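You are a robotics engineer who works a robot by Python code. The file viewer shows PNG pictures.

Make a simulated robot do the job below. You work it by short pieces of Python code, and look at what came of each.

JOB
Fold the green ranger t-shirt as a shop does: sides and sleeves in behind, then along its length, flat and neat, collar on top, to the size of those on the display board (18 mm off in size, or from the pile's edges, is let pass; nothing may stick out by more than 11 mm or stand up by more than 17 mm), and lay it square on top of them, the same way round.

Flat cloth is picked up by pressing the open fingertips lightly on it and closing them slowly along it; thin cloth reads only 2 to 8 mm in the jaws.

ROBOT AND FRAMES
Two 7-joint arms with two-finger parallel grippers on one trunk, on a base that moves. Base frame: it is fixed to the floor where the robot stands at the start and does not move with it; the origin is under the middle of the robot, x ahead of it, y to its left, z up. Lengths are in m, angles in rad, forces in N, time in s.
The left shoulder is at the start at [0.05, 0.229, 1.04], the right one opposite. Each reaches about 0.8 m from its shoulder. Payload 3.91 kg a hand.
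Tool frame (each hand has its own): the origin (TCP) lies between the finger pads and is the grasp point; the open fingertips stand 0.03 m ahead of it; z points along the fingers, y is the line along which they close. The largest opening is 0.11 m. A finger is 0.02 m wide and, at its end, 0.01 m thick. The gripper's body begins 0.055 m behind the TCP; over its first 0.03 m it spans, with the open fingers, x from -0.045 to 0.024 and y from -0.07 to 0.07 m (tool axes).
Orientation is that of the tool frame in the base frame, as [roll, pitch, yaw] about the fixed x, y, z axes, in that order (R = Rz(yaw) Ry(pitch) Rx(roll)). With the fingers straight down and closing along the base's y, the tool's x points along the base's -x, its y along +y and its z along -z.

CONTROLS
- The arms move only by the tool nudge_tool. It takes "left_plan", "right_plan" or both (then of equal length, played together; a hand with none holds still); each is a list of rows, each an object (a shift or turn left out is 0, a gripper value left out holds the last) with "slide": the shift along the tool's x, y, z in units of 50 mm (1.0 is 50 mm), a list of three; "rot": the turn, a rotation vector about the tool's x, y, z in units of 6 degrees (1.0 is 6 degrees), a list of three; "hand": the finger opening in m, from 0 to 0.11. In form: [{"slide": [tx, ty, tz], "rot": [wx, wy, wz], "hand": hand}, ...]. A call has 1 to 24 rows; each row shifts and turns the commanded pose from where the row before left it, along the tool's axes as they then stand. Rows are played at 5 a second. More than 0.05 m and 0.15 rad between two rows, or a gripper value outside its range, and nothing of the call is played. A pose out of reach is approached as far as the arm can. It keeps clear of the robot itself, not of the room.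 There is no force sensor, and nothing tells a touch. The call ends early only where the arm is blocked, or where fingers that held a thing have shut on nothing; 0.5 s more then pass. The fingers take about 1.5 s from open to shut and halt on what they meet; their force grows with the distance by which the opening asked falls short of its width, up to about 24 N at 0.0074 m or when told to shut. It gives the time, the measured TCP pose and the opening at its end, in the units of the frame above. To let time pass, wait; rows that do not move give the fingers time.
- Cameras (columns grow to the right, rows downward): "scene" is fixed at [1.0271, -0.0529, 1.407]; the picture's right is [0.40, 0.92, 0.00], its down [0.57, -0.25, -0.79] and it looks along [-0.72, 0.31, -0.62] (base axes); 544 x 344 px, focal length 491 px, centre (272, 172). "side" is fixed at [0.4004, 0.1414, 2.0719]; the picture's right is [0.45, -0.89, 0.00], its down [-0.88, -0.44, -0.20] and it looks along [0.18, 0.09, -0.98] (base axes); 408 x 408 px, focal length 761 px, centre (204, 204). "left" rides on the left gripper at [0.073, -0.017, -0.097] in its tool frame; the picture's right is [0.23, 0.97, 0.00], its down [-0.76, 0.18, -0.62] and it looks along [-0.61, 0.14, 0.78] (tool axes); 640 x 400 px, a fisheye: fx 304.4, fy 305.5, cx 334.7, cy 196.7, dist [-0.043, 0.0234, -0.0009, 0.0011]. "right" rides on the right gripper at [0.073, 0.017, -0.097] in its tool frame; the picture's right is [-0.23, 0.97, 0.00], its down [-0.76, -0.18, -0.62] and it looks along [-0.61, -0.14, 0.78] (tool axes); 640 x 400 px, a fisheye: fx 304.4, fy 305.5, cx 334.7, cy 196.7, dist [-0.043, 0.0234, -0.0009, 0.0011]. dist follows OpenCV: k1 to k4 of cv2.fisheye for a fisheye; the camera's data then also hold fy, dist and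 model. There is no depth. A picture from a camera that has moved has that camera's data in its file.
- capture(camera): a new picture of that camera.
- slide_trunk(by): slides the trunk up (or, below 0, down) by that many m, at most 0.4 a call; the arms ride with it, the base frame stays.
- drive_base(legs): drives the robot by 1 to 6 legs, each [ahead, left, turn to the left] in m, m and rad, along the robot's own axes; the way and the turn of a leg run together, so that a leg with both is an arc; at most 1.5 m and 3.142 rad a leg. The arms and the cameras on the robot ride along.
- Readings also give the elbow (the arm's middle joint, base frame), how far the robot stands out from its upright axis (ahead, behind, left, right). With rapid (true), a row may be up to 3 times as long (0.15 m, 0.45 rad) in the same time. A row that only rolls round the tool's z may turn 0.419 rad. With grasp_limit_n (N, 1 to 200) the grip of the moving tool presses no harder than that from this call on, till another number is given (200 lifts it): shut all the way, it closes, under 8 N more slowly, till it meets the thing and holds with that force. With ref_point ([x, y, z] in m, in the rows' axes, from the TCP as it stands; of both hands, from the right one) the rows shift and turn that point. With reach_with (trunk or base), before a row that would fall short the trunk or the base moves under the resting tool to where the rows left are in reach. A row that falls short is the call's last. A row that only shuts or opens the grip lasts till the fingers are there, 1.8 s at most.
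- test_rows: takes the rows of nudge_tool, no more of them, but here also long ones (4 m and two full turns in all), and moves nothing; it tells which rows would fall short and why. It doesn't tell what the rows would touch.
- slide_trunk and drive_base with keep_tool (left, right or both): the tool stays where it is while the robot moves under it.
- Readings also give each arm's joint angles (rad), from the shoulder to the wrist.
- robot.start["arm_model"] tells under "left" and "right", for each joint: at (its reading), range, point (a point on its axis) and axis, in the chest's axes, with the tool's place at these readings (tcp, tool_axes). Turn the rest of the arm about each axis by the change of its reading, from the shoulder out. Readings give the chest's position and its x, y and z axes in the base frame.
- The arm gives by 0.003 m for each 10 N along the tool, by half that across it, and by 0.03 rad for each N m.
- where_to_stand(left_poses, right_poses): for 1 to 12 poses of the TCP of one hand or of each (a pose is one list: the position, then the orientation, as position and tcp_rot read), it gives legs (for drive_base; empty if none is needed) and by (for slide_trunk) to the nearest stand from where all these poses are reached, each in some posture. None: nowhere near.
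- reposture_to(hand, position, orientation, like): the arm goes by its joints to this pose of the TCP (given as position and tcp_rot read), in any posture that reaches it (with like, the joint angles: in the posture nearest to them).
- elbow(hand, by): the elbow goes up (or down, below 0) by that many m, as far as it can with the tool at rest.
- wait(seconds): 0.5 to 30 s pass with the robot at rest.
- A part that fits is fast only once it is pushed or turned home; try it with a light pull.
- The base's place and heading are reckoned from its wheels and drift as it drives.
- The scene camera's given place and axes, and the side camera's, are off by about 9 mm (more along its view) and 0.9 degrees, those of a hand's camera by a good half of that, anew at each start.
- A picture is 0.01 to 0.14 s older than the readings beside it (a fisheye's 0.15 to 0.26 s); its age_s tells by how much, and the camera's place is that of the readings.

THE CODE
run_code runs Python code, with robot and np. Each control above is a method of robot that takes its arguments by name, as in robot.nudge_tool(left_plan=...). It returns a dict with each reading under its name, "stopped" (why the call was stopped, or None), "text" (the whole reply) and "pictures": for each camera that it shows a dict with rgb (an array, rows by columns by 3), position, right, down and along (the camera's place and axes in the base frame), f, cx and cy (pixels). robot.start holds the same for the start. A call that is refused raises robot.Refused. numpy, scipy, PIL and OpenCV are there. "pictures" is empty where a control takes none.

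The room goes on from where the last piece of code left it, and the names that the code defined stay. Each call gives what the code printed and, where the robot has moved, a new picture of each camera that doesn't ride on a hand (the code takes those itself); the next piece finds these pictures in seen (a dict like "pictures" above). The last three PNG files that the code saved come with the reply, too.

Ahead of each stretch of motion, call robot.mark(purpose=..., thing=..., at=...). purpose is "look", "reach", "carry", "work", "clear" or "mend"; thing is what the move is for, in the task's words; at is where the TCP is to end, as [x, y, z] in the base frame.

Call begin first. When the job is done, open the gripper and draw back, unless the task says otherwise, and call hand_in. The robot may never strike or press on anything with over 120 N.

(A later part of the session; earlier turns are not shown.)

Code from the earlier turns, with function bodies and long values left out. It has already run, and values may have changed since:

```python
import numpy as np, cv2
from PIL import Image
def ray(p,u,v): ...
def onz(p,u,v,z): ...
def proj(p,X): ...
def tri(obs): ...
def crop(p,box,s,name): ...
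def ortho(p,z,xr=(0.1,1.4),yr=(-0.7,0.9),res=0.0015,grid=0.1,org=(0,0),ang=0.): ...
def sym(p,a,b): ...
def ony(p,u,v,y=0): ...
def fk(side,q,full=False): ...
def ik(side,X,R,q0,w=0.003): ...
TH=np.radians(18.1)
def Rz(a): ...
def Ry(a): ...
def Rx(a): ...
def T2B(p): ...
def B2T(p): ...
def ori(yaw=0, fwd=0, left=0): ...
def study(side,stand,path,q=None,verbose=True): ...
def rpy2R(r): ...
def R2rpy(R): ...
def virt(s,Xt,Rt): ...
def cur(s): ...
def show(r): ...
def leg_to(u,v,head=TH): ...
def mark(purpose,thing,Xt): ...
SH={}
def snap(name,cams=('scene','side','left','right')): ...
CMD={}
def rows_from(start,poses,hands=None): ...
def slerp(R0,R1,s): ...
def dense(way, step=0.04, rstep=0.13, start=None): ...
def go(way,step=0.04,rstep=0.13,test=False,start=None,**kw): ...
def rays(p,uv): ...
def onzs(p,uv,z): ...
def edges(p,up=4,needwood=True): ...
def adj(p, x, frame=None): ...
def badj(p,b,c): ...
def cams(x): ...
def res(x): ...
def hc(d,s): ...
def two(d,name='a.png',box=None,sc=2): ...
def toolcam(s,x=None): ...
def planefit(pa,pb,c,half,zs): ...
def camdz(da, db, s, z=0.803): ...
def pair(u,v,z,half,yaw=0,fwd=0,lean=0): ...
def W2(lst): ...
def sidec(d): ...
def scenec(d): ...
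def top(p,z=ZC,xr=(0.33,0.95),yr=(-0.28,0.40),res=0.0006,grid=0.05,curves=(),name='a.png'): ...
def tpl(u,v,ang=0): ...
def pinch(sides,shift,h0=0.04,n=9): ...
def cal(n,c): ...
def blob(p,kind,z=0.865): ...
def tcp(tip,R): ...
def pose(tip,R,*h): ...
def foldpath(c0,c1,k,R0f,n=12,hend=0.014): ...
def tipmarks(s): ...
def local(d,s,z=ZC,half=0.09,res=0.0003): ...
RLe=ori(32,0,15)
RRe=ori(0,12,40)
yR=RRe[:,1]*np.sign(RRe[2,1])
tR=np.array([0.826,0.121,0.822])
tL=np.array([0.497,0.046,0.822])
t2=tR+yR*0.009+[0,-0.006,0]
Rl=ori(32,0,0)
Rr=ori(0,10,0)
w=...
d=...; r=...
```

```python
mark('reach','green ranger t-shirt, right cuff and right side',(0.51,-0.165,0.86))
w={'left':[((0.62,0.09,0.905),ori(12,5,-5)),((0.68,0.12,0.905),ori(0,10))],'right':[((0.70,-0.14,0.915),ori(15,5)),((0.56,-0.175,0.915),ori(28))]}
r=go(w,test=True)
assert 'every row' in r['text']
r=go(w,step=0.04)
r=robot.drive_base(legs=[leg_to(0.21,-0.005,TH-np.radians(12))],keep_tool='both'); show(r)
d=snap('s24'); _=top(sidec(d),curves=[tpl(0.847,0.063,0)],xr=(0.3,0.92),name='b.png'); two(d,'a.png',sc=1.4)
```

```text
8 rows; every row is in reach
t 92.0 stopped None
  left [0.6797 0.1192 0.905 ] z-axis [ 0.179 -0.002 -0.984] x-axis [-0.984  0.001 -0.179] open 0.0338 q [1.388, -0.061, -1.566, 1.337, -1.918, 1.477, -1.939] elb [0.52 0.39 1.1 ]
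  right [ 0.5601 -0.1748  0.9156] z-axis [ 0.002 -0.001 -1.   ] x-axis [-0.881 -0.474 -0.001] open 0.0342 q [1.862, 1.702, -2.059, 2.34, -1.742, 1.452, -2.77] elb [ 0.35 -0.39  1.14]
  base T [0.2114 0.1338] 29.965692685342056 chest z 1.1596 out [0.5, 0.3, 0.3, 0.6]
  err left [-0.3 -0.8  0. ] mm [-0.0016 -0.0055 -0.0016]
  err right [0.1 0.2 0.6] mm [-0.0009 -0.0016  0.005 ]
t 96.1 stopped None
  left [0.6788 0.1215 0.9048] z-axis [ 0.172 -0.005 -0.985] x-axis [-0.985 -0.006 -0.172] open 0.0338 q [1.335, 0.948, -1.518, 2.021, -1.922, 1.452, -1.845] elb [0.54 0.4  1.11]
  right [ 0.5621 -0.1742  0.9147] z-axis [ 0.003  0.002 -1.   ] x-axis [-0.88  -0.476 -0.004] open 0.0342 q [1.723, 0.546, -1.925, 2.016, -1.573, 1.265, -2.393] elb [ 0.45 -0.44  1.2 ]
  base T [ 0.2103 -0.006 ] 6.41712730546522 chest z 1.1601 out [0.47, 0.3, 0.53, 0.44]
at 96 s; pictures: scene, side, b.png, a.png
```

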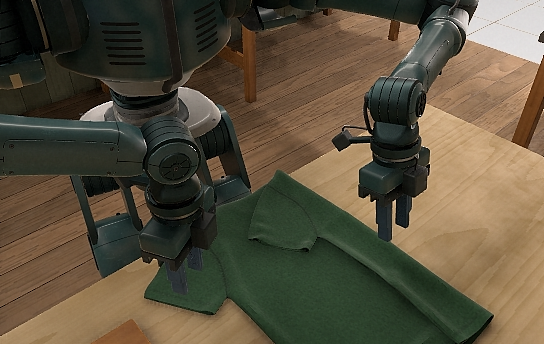

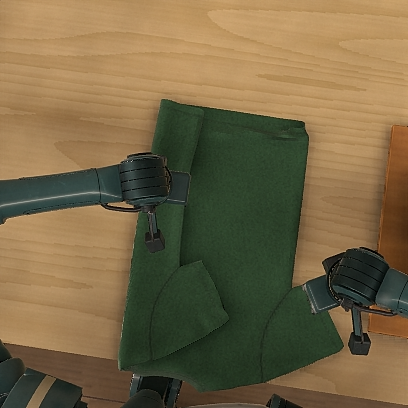

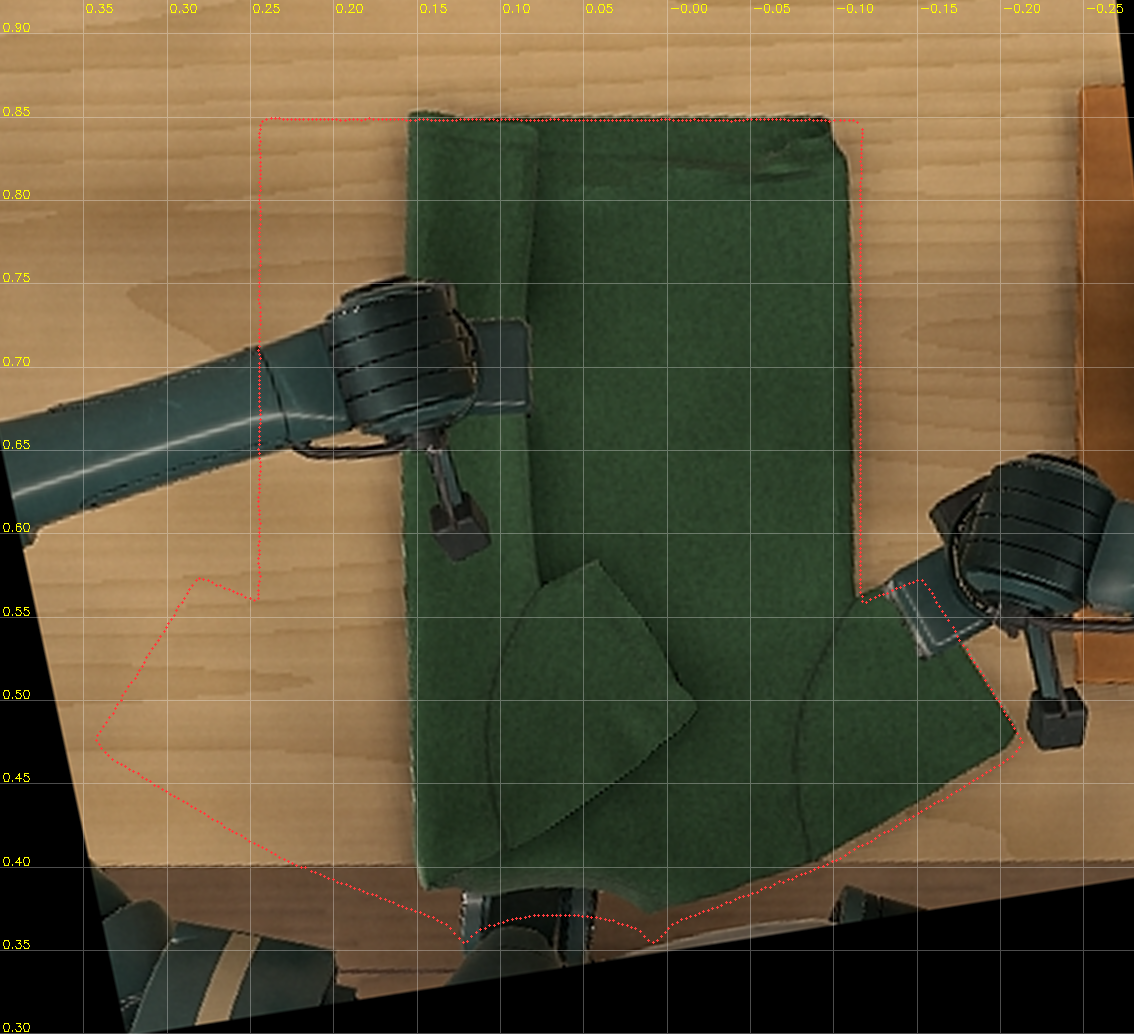

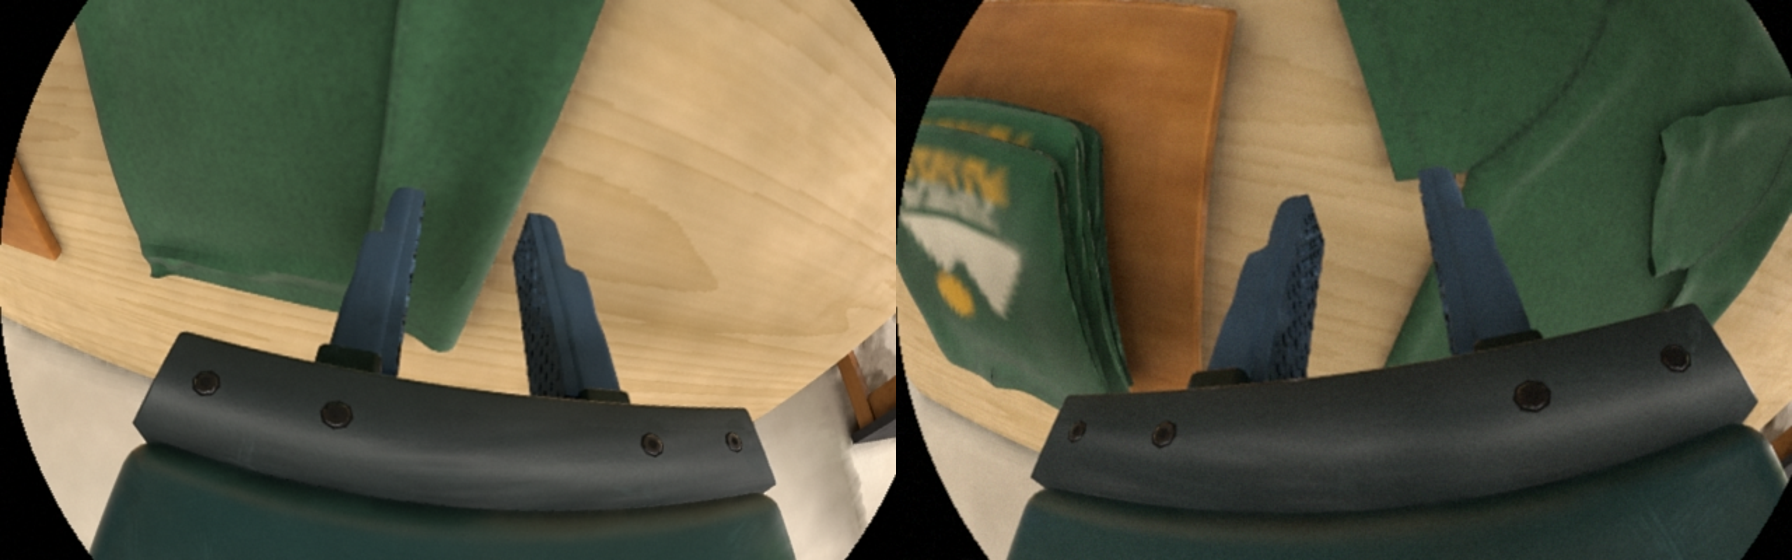

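```python
RRc=ori(33); RLh=ori(0,12)
w={'left':[pose((0.79,-0.06,0.86),ori(0,12),0.034),pose((0.814,-0.094,0.830),RLh,0.034)],'right':[pose((0.52,-0.173,0.855),ori(32),0.034),pose((0.513,-0.173,0.830),RRc,0.034)]}
wt={'left':w['left']+foldpath((0.814,-0.08),(0.814,-0.015),0.04,lambda s:ori(0,12,-20*s),6,0.012)+[pose((0.814,0.04,0.812),ori(0,12,0))],
    'right':w['right']+foldpath((0.508,-0.163),(0.505,0.065),0.098,lambda s:ori(33-66*s,0,5*s),6,0.018)+[pose((0.545,0.13,0.816),ori(-33,0,12))]}
r=go(wt,test=True)
r=go(w,step=[0.04,0.016],rstep=0.13)
d=snap('s25'); two(d,'a.png',box=(100,0,560,280),sc=2)
Image.fromarray(np.hstack([local(d,'left'),local(d,'right')])).save('b.png')
```

```text
24 rows; every row is in reach
t 98.6 stopped None
  left [ 0.8077 -0.0942  0.8591] z-axis [ 0.203  0.002 -0.979] x-axis [-0.979 -0.002 -0.203] open 0.0338 q [1.335, 0.084, -1.536, 0.915, -1.948, 1.34, -2.066] elb [0.6  0.15 1.09]
  right [ 0.5127 -0.173   0.8611] z-axis [-0.002 -0.003 -1.   ] x-axis [-0.84  -0.542  0.003] open 0.0342 q [1.621, 0.559, -2.021, 2.145, -1.773, 1.199, -2.302] elb [ 0.45 -0.44  1.17]
  base T [ 0.2103 -0.0061] 6.41712730546522 chest z 1.1601 out [0.64, 0.3, 0.3, 0.45]
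  err left [-0.1 -0.2 -0.2] mm [0.0016 0.0054 0.002 ]
  err right [-0.3 -0.   1.1] mm [-0.003   0.0017 -0.0033]
at 99 s; pictures: scene, side, a.png, b.png
```

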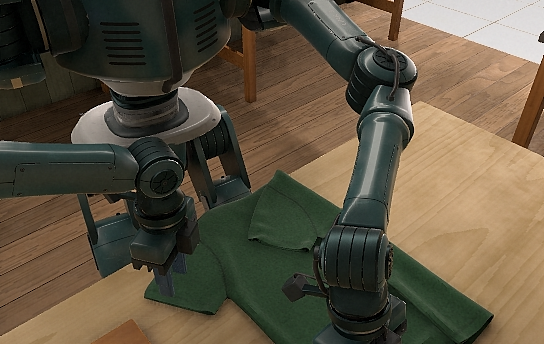

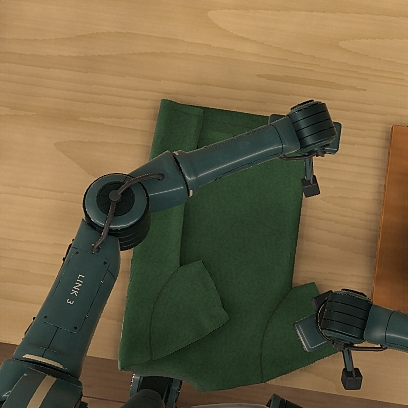

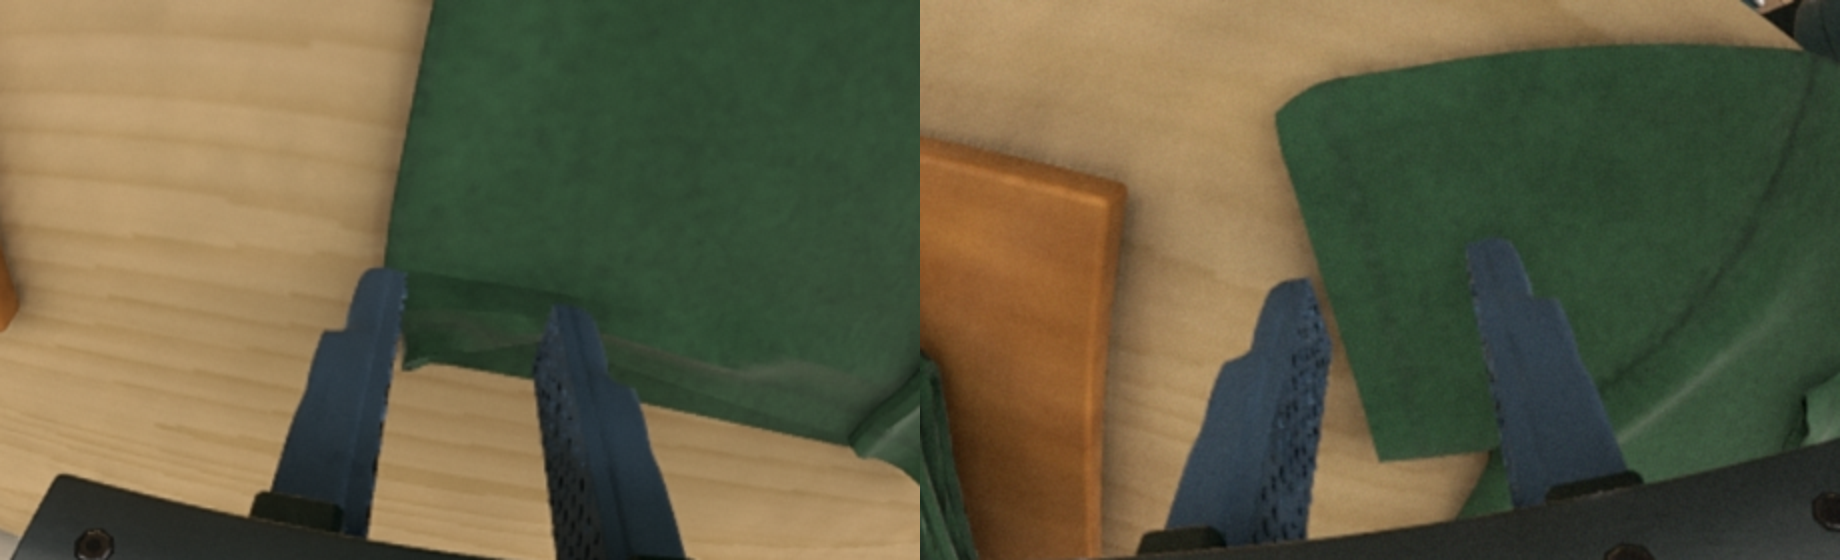

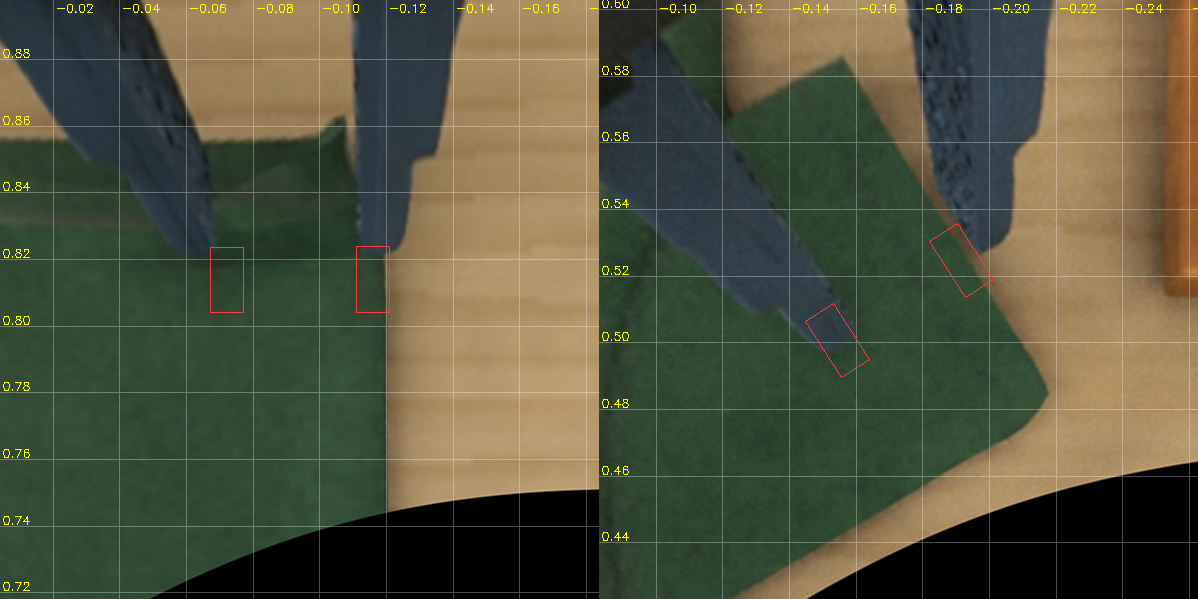

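```python
w={'left':[pose((0.817,-0.105,0.815),RLh),pose((0.817,-0.105,0.8035),RLh)],'right':[pose((0.517,-0.182,0.815),RRc),pose((0.517,-0.182,0.802),RRc)]}
r=go(w,step=[0.011,0.005])
d=snap('s26'); two(d,'a.png',box=(170,20,490,300),sc=2.5)
ez={s:cur(s)[0][2]-CMD[s][0][2] for s in CMD}; print(ez)
if min(ez.values())>0.0011:
    mark('work','green ranger t-shirt, fold the right side in',(0.81,-0.091,0.835))
    r=pinch(['left','right'],{'left':(0,0.014,0),'right':(-0.0075,0.012,0)},h0=0.034,n=8)
    d=snap('s27'); two(d,'b.png',box=(170,20,490,300),sc=2.5)
```

```text
t 99.9 stopped None
  left [ 0.8112 -0.1045  0.8358] z-axis [ 0.216  0.002 -0.976] x-axis [-0.976  0.005 -0.216] open 0.0338 q [1.302, 0.017, -1.555, 0.799, -1.965, 1.279, -2.105] elb [0.59 0.13 1.08]
  right [ 0.517  -0.1816  0.8335] z-axis [ 0.007  0.003 -1.   ] x-axis [-0.835 -0.55  -0.007] open 0.0338 q [1.564, 0.571, -2.058, 2.1, -1.845, 1.15, -2.337] elb [ 0.45 -0.45  1.15]
  base T [ 0.2103 -0.0061] 6.41712730546522 chest z 1.1604 out [0.64, 0.3, 0.3, 0.45]
  err left [0.4 0.5 3. ] mm [ 0.0035 -0.0086 -0.0045]
  err right [-0.   0.4  1.5] mm [ 0.0025 -0.0067  0.0067]
{'right': np.float64(0.0014999999999999458), 'left': np.float64(0.0029555719779857936)}
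t 101.9 stopped None
  left [ 0.811  -0.0919  0.8358] z-axis [ 0.22  -0.004 -0.975] x-axis [-0.975  0.001 -0.22 ] open 0.0032 q [1.3, 0.075, -1.557, 0.876, -1.969, 1.279, -2.08] elb [0.6  0.15 1.08]
  right [ 0.5099 -0.1703  0.8337] z-axis [ 0.003 -0.    -1.   ] x-axis [-0.836 -0.549 -0.002] open 0.0047 q [1.555, 0.539, -2.051, 2.114, -1.852, 1.164, -2.288] elb [ 0.45 -0.44  1.15]
  base T [ 0.2104 -0.0062] 6.41712730546522 chest z 1.1602 out [0.64, 0.3, 0.3, 0.44]
at 102 s; pictures: scene, side, a.png, b.png
```

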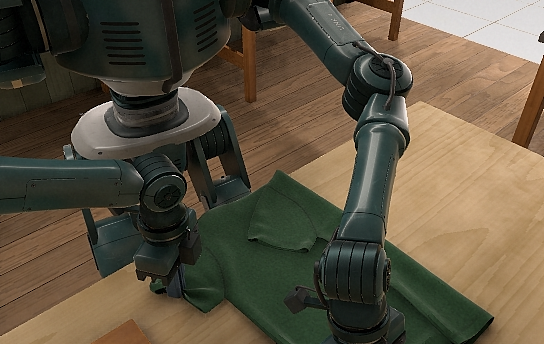

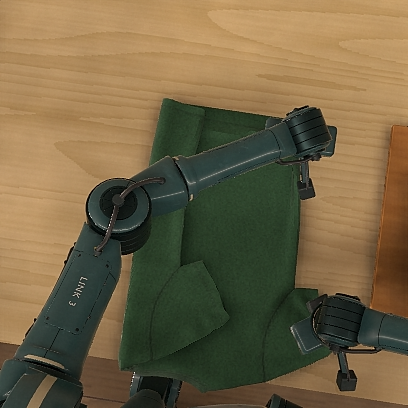

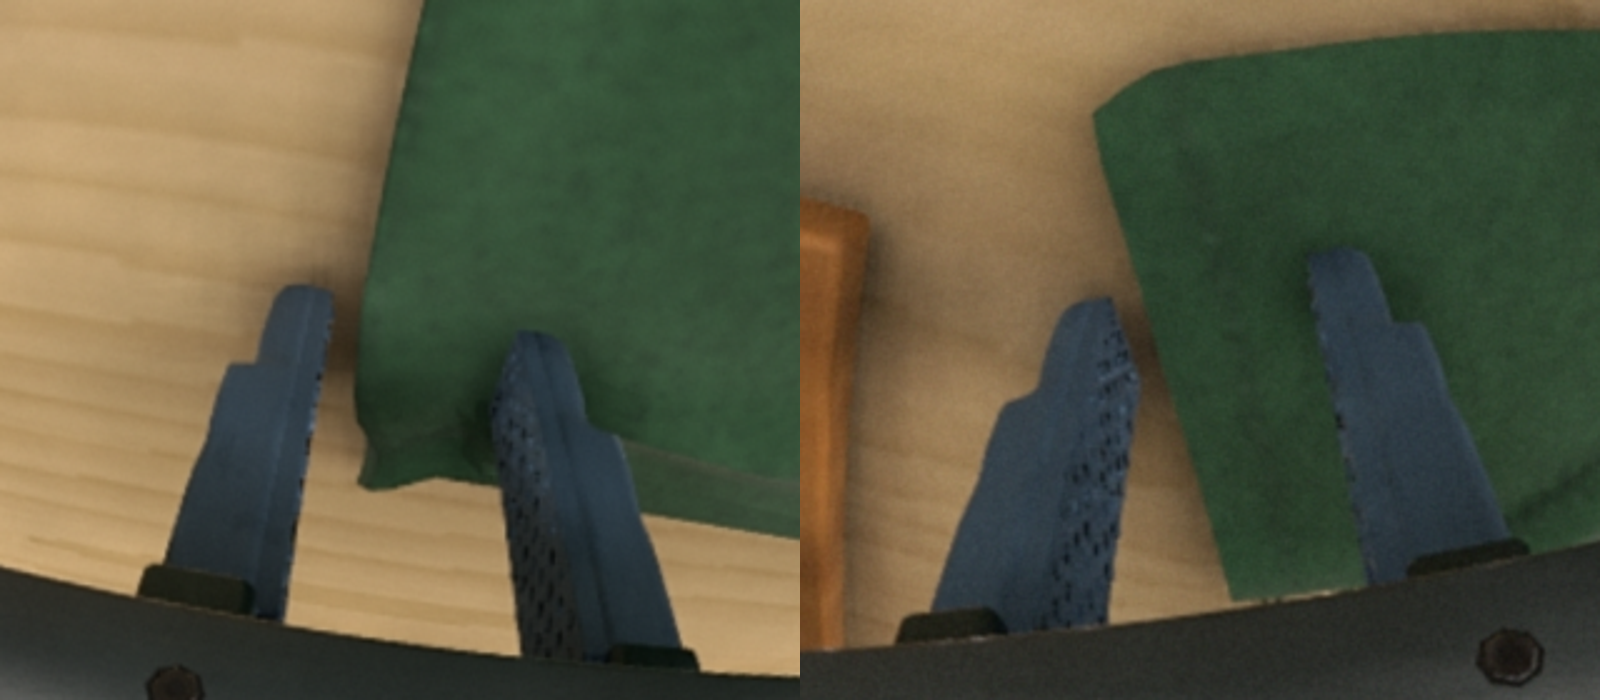

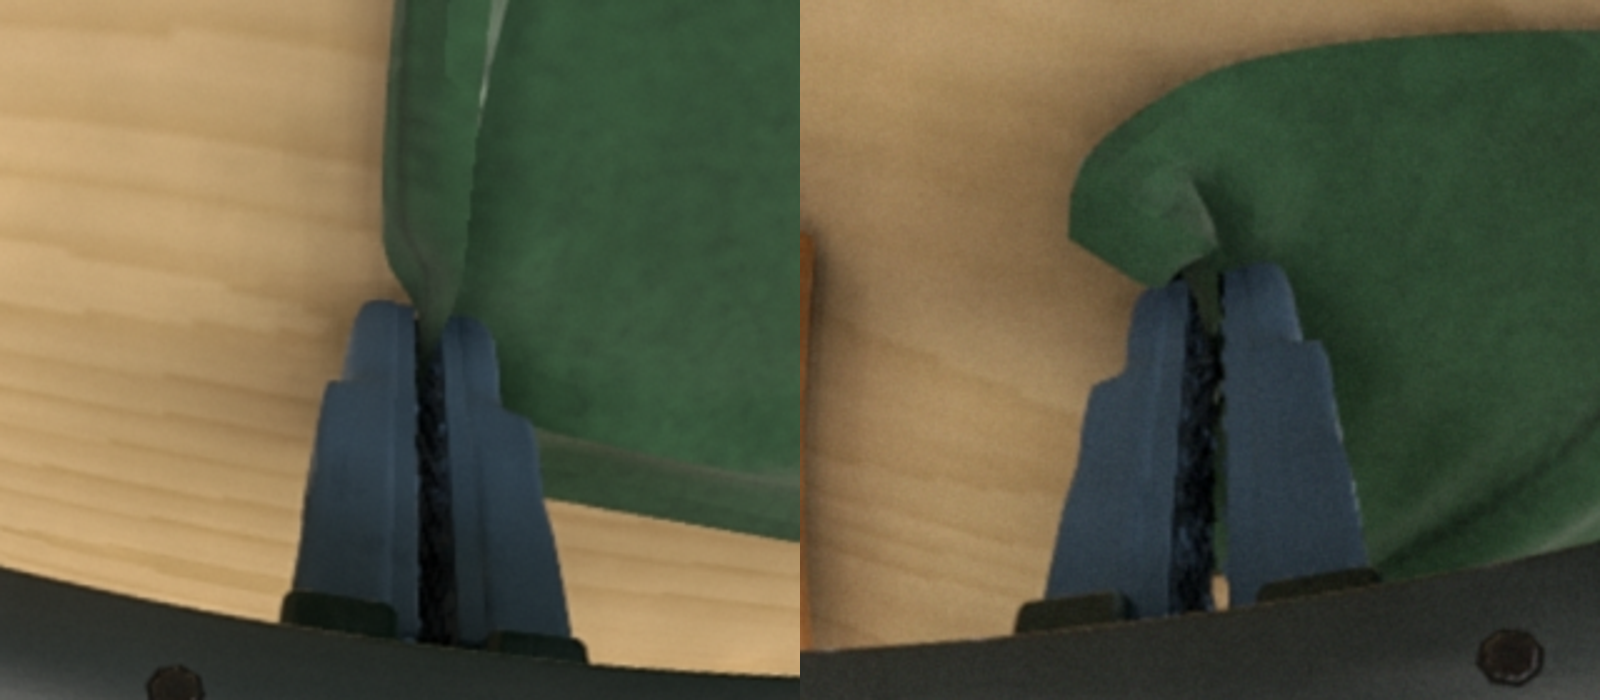

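```python
w={'left':foldpath((0.8175,-0.092),(0.8175,-0.030),0.034,lambda s:ori(0,12,-12*s),17,0.0135),
   'right':foldpath((0.510,-0.170),(0.507,0.040),0.085,lambda s:ori(33-66*s,0,0),17,0.016)}
r=go(w,step=0.045,rstep=0.14)
box=np.array([[0.35,0.157],[0.87,0.157],[0.87,-0.043],[0.35,-0.043]])
d=snap('s28'); two(d,'a.png',sc=1.4); _=top(sidec(d),curves=[box],xr=(0.3,0.92),name='b.png')
```

```text
t 105.7 stopped None
  left [ 0.8116 -0.0231  0.8433] z-axis [ 0.204 -0.196 -0.959] x-axis [-0.979 -0.041 -0.2  ] open 0.0029 q [1.251, 0.414, -1.473, 1.215, -1.908, 1.162, -2.094] elb [0.6  0.25 1.07]
  right [0.5067 0.0406 0.8479] z-axis [-0.002  0.001 -1.   ] x-axis [-0.838  0.546  0.002] open 0.0043 q [1.511, -0.136, -1.916, 1.73, -1.686, 1.246, -0.871] elb [ 0.52 -0.24  1.14]
  base T [ 0.2104 -0.0062] 6.41712730546522 chest z 1.16 out [0.63, 0.3, 0.4, 0.3]
  err left [ 0.3  0.8 -2.9] mm [ 0.008   0.0041 -0.0008]
  err right [-0.3  0.6 -2.1] mm [ 0.0006  0.002  -0.0015]
at 106 s; pictures: scene, side, a.png, b.png
```

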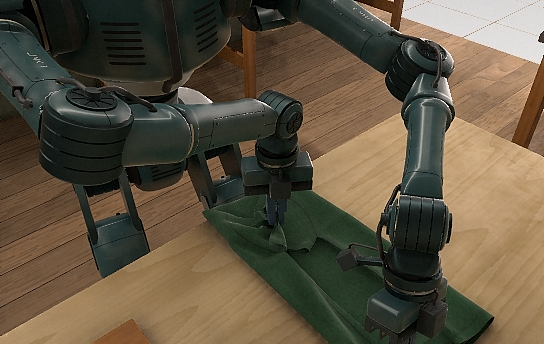

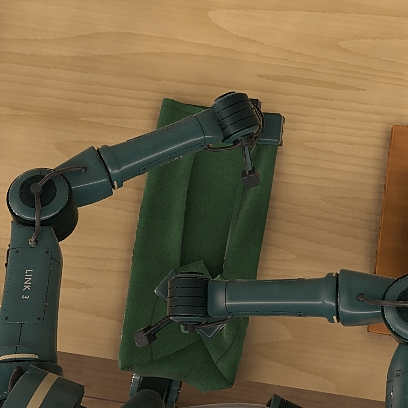

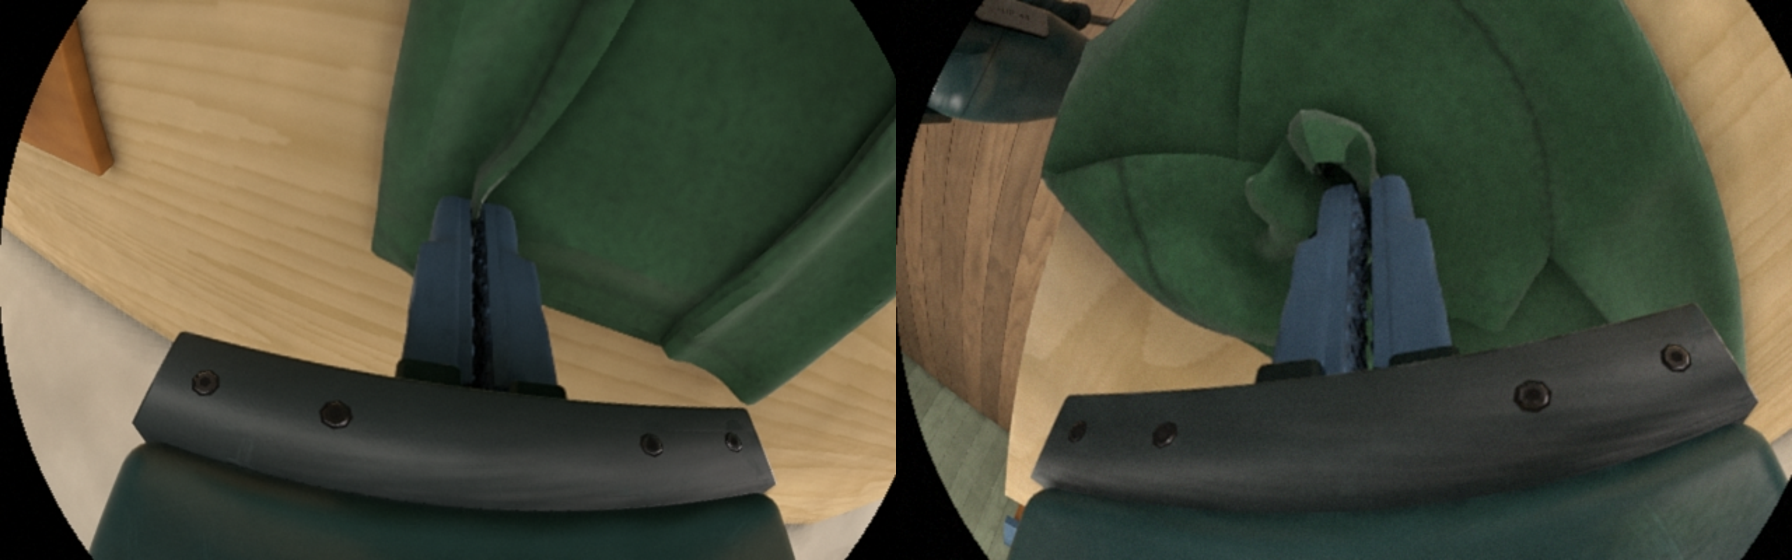

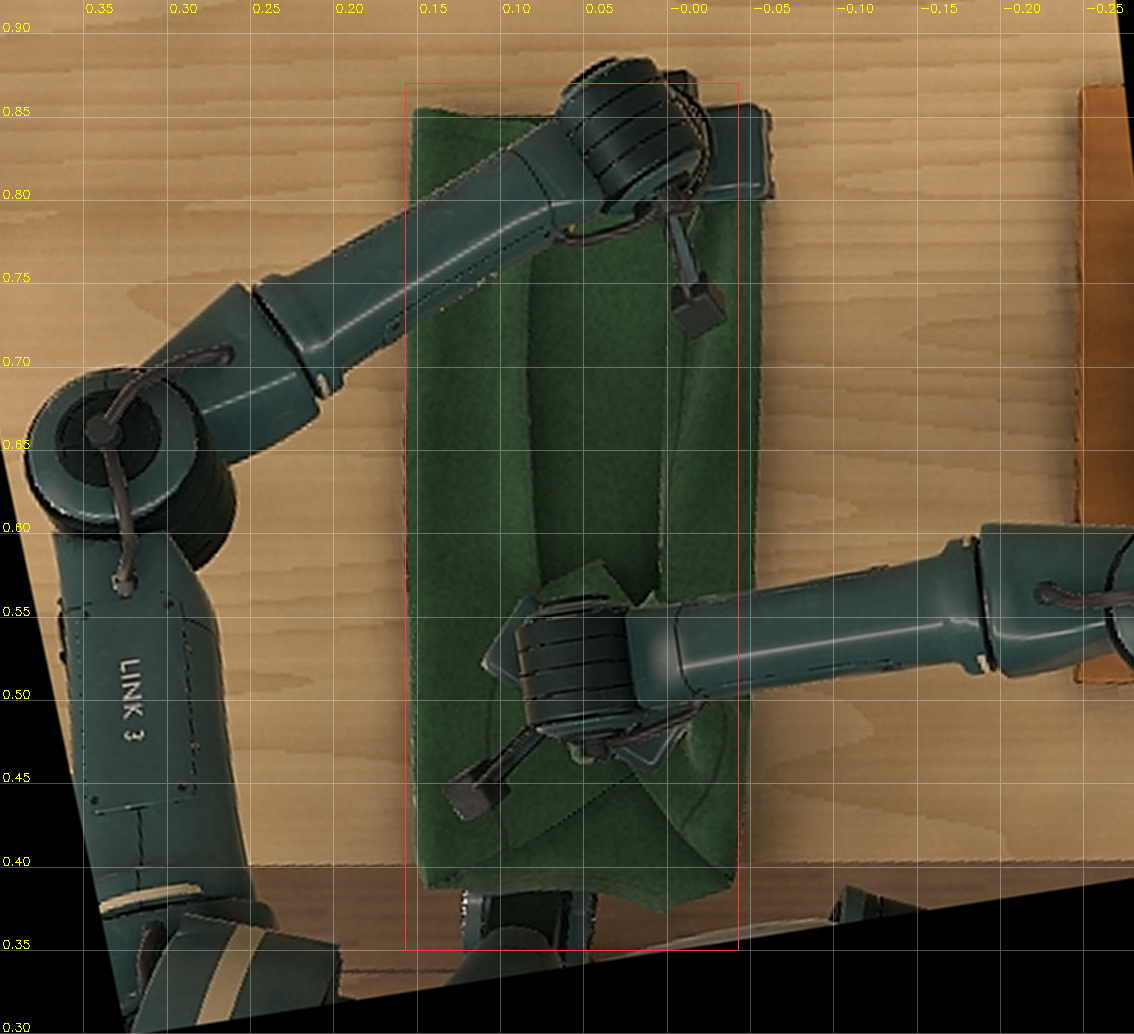

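```python
d=SH['s28']; crop(d['right'],(90,30,450,270),4,'a.png'); crop(d['scene'],(190,170,350,300),7,'b.png'); crop(d['left'],(220,0,500,260),4,'c.png')
```

```text
at 106 s; pictures: a.png, b.png, c.png
```

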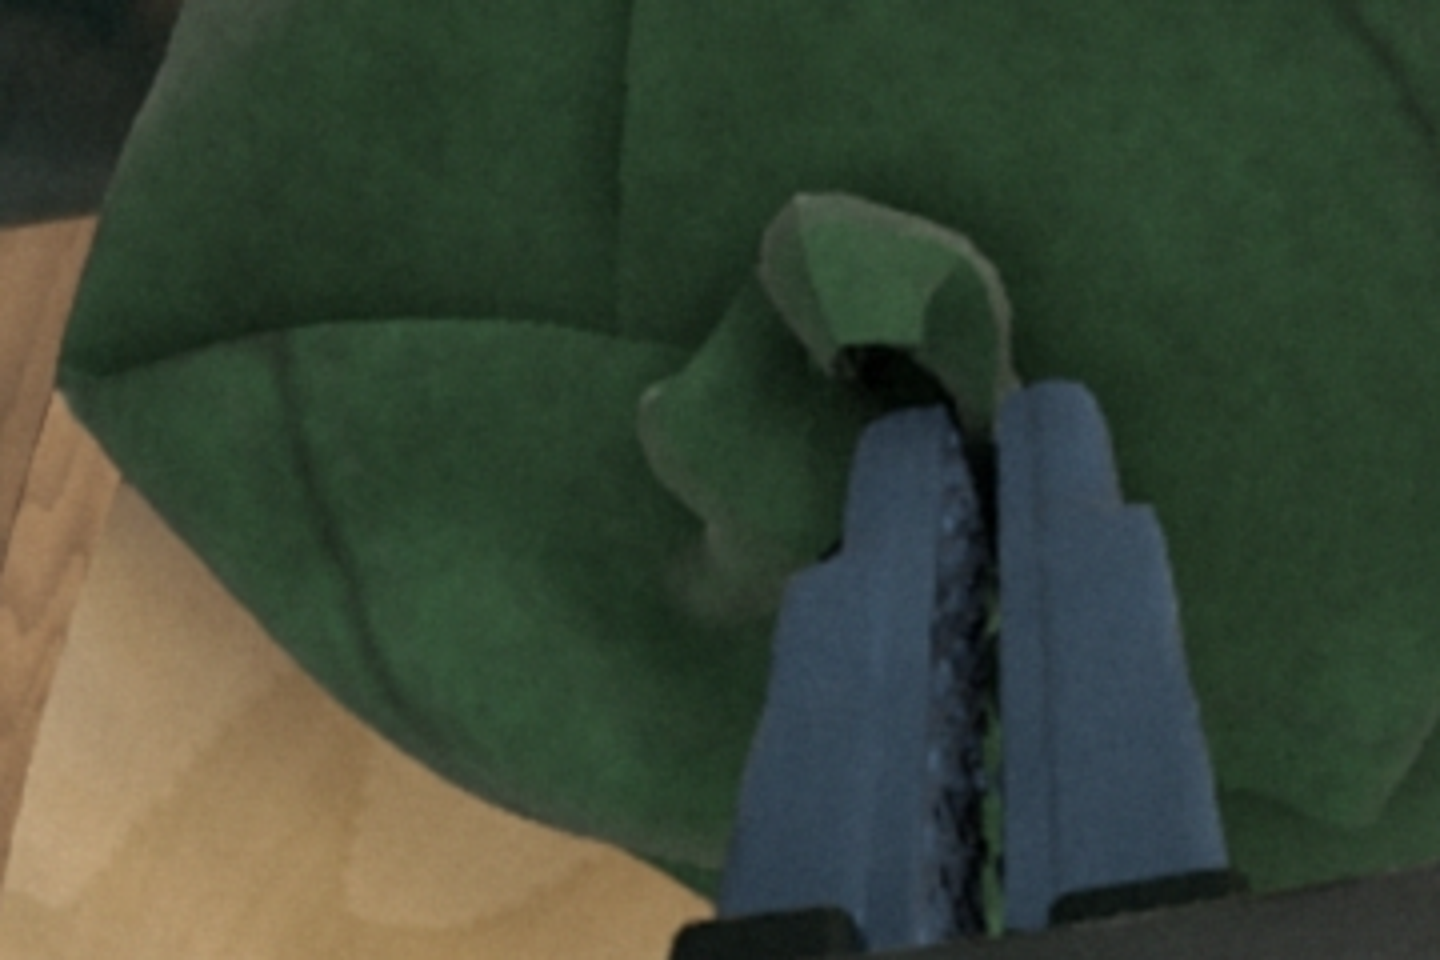

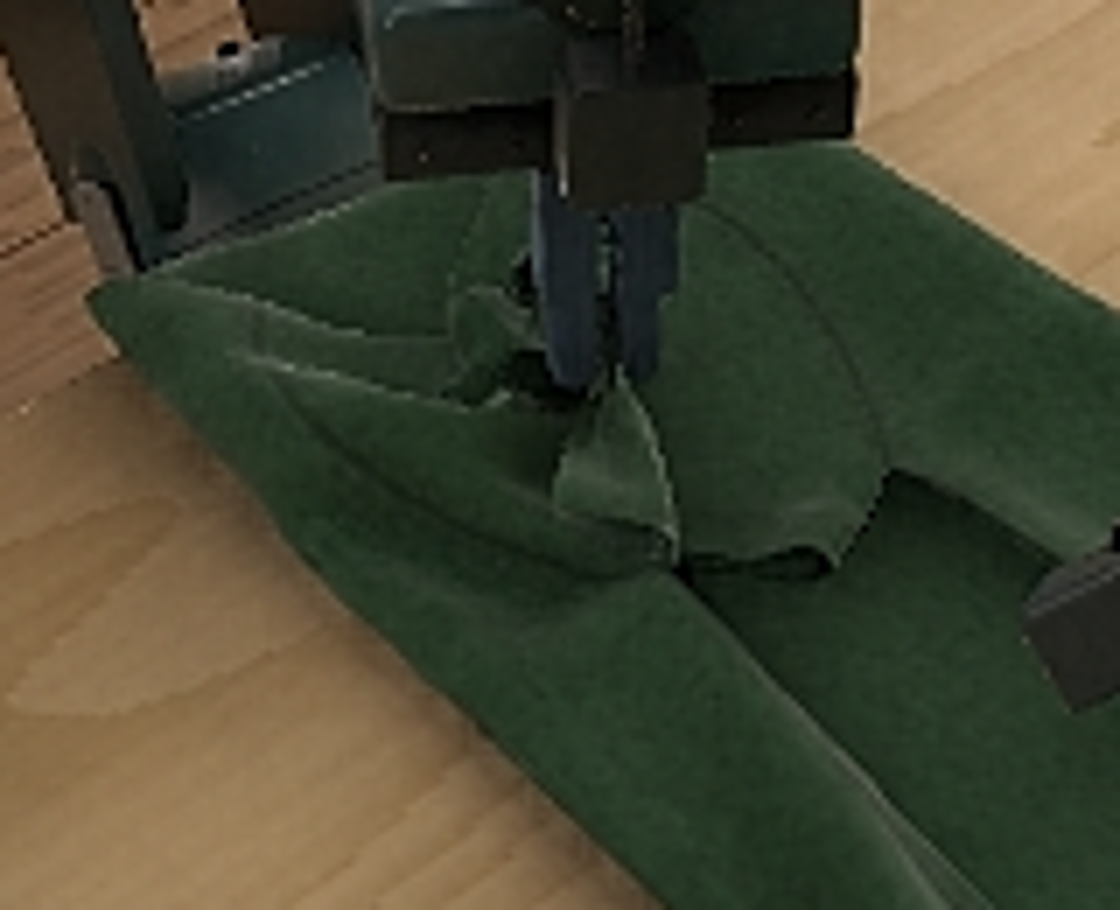

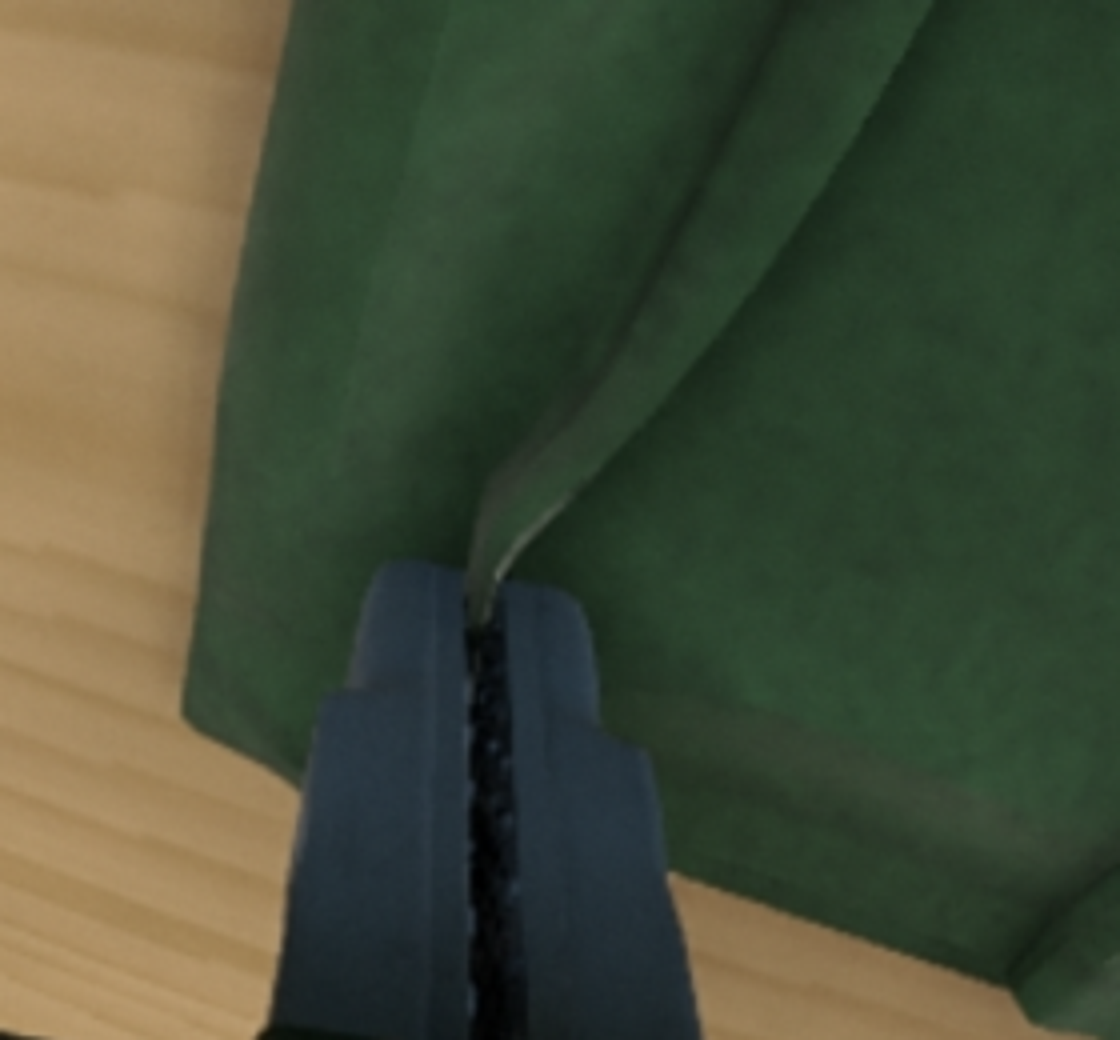

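```python
w={'left':[pose((0.8175,-0.020,0.822),ori(0,12,-12)),pose((0.8175,-0.008,0.819),ori(0,12,-12))],
   'right':[pose((0.511,0.050,0.830),ori(-33)),pose((0.515,0.062,0.826),ori(-33))]}
r=go(w,step=0.006)
d=snap('s29'); crop(d['right'],(90,30,450,270),3,'a.png'); crop(d['scene'],(190,170,350,300),6,'c.png'); _=top(sidec(d),curves=[box],xr=(0.3,0.92),yr=(-0.15,0.25),name='b.png')
```

```text
t 107.2 stopped None
  left [ 0.8112 -0.0016  0.8481] z-axis [ 0.207 -0.204 -0.957] x-axis [-0.978 -0.043 -0.203] open 0.0029 q [1.25, 0.482, -1.466, 1.276, -1.897, 1.159, -2.105] elb [0.59 0.28 1.07]
  right [0.515  0.0621 0.8561] z-axis [-0.003  0.001 -1.   ] x-axis [-0.838  0.545  0.003] open 0.0043 q [1.511, -0.195, -1.887, 1.648, -1.653, 1.271, -0.902] elb [ 0.52 -0.23  1.14]
  base T [ 0.2103 -0.0061] 6.41712730546522 chest z 1.1599 out [0.62, 0.3, 0.42, 0.3]
  err left [-0.   0.3  0.4] mm [-0.0006  0.0008 -0.0006]
  err right [-0.   0.1  0.1] mm [ 0.0011  0.0028 -0.0005]
at 107 s; pictures: scene, side, a.png, c.png, b.png
```

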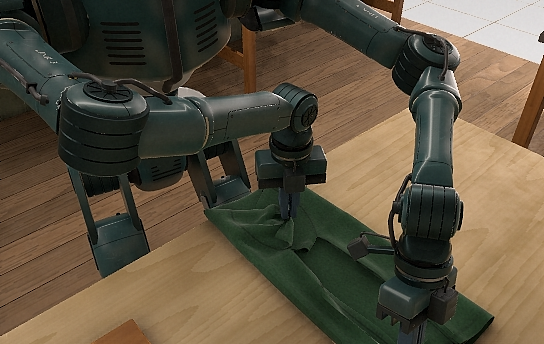

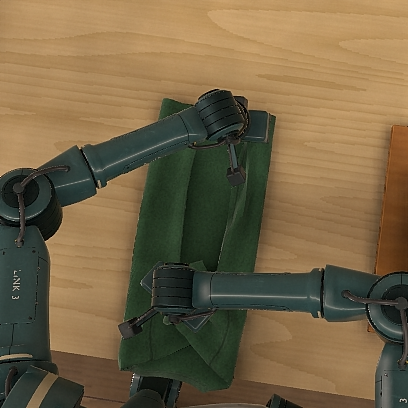

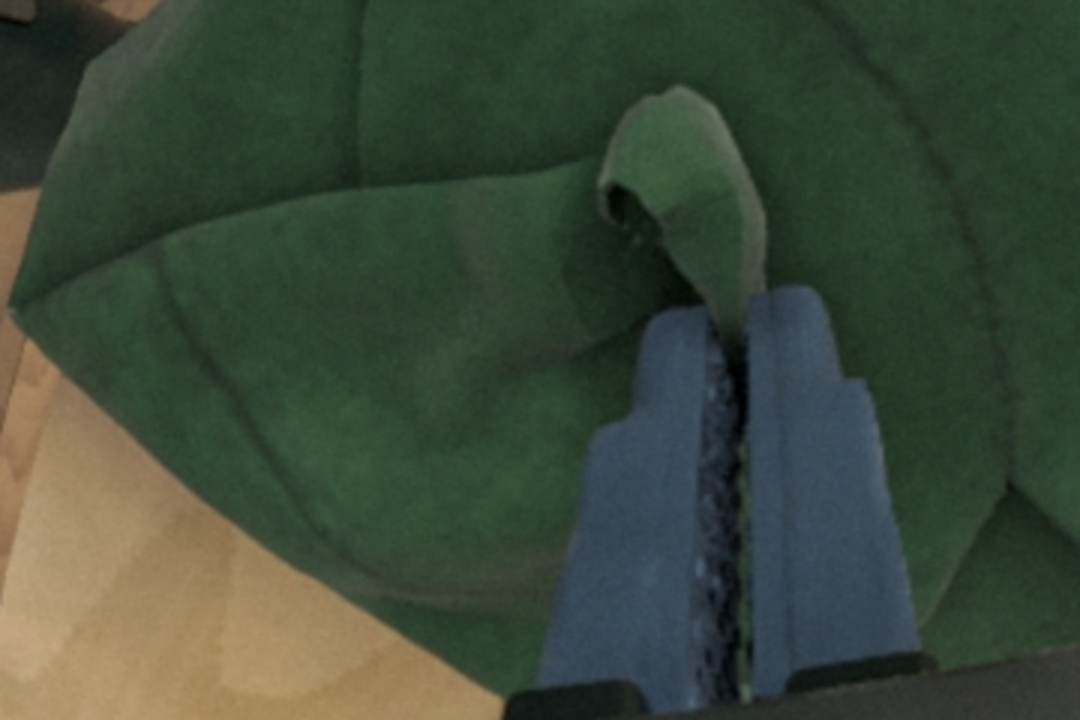

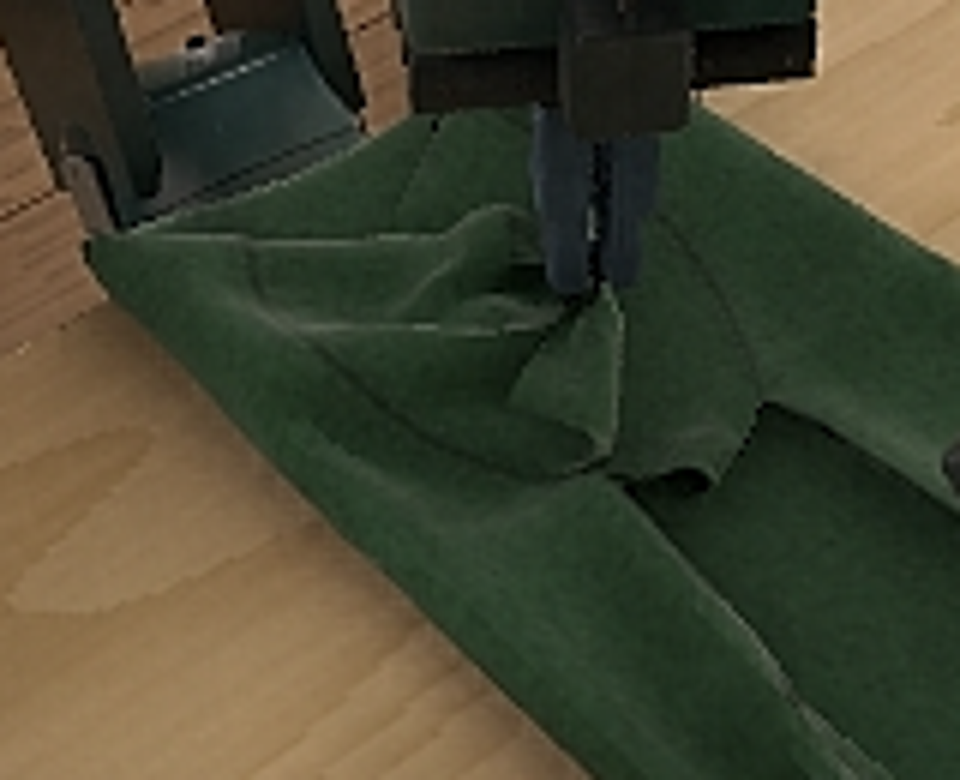

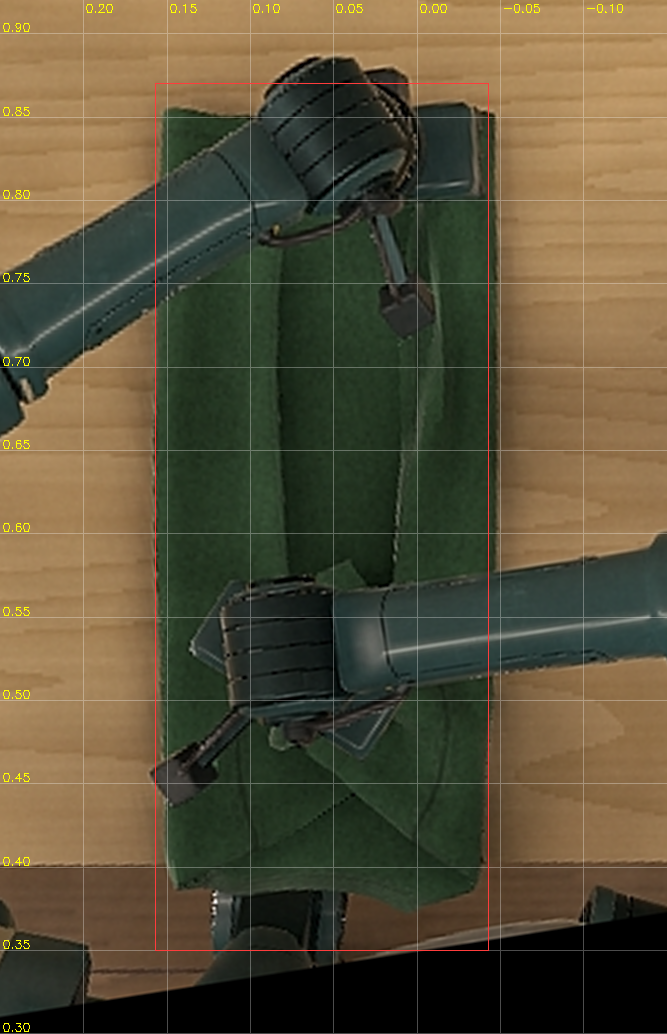

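```python
n_=np.array([0.545,0.838,0]); tR=np.array([0.515,0.062,0.8175]); tL=np.array([0.8175,-0.008,0.8145])
w={'left':[pose(tL,ori(0,12,-4))],'right':[pose(tR,ori(-33,0,2))]}
for f,hh in [(1/3,0.012),(2/3,0.022),(1,0.032),(1.1,0.032)]:
    w['left'].append(pose(tL+[0,0.012*f,0],ori(0,12,0),hh)); w['right'].append(pose(tR+n_*0.012*f,ori(-33,0,2+3*f),hh))
w['left']+=[pose(tL+[0,0.058,-0.001],ori(0,12,0)),pose(tL+[0,0.062,0.025],ori(0,12,0)),pose((0.81,0.13,0.88),ori(20,10,0))]
w['right']+=[pose(tR+n_*0.068+[0,0,0.001],ori(-33,0,12)),pose(tR+n_*0.07+[0,0,0.027],ori(-33,0,12)),pose((0.60,0.02,0.90),ori(-33,0,5))]
r=go(w,test=True)
assert 'every row' in r['text']
mark('work','green ranger t-shirt, smooth the right cuff and side',w['right'][-3][0])
r=go(w,step=[0.005,0.01,0.01,0.01,0.01,0.009,0.014,0.03])
d=snap('s30'); two(d,'a.png',sc=1.4); crop(d['scene'],(190,160,500,344),4,'c.png'); _=top(sidec(d),curves=[box],xr=(0.3,0.92),yr=(-0.15,0.25),name='b.png')
```

```text
13 rows; every row is in reach
t 111.7 stopped None
  left [0.8053 0.1301 0.9083] z-axis [ 0.17  -0.003 -0.985] x-axis [-0.925 -0.346 -0.158] open 0.0324 q [1.363, 0.761, -1.461, 1.475, -1.85, 1.414, -1.866] elb [0.57 0.35 1.11]
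  right [0.5995 0.0178 0.931 ] z-axis [-0.002  0.091 -0.996] x-axis [-0.839  0.541  0.051] open 0.032 q [1.606, 0.002, -1.733, 1.576, -1.517, 1.321, -1.204] elb [ 0.52 -0.29  1.17]
  base T [ 0.2103 -0.0061] 6.41712730546522 chest z 1.1599 out [0.6, 0.3, 0.49, 0.3]
  err left [ 0.5  0.1 -1.2] mm [-0.0039  0.0038  0.0033]
  err right [-0.5  0.4  1.1] mm [0.0039 0.0017 0.0016]
at 112 s; pictures: scene, side, a.png, c.png, b.png
```

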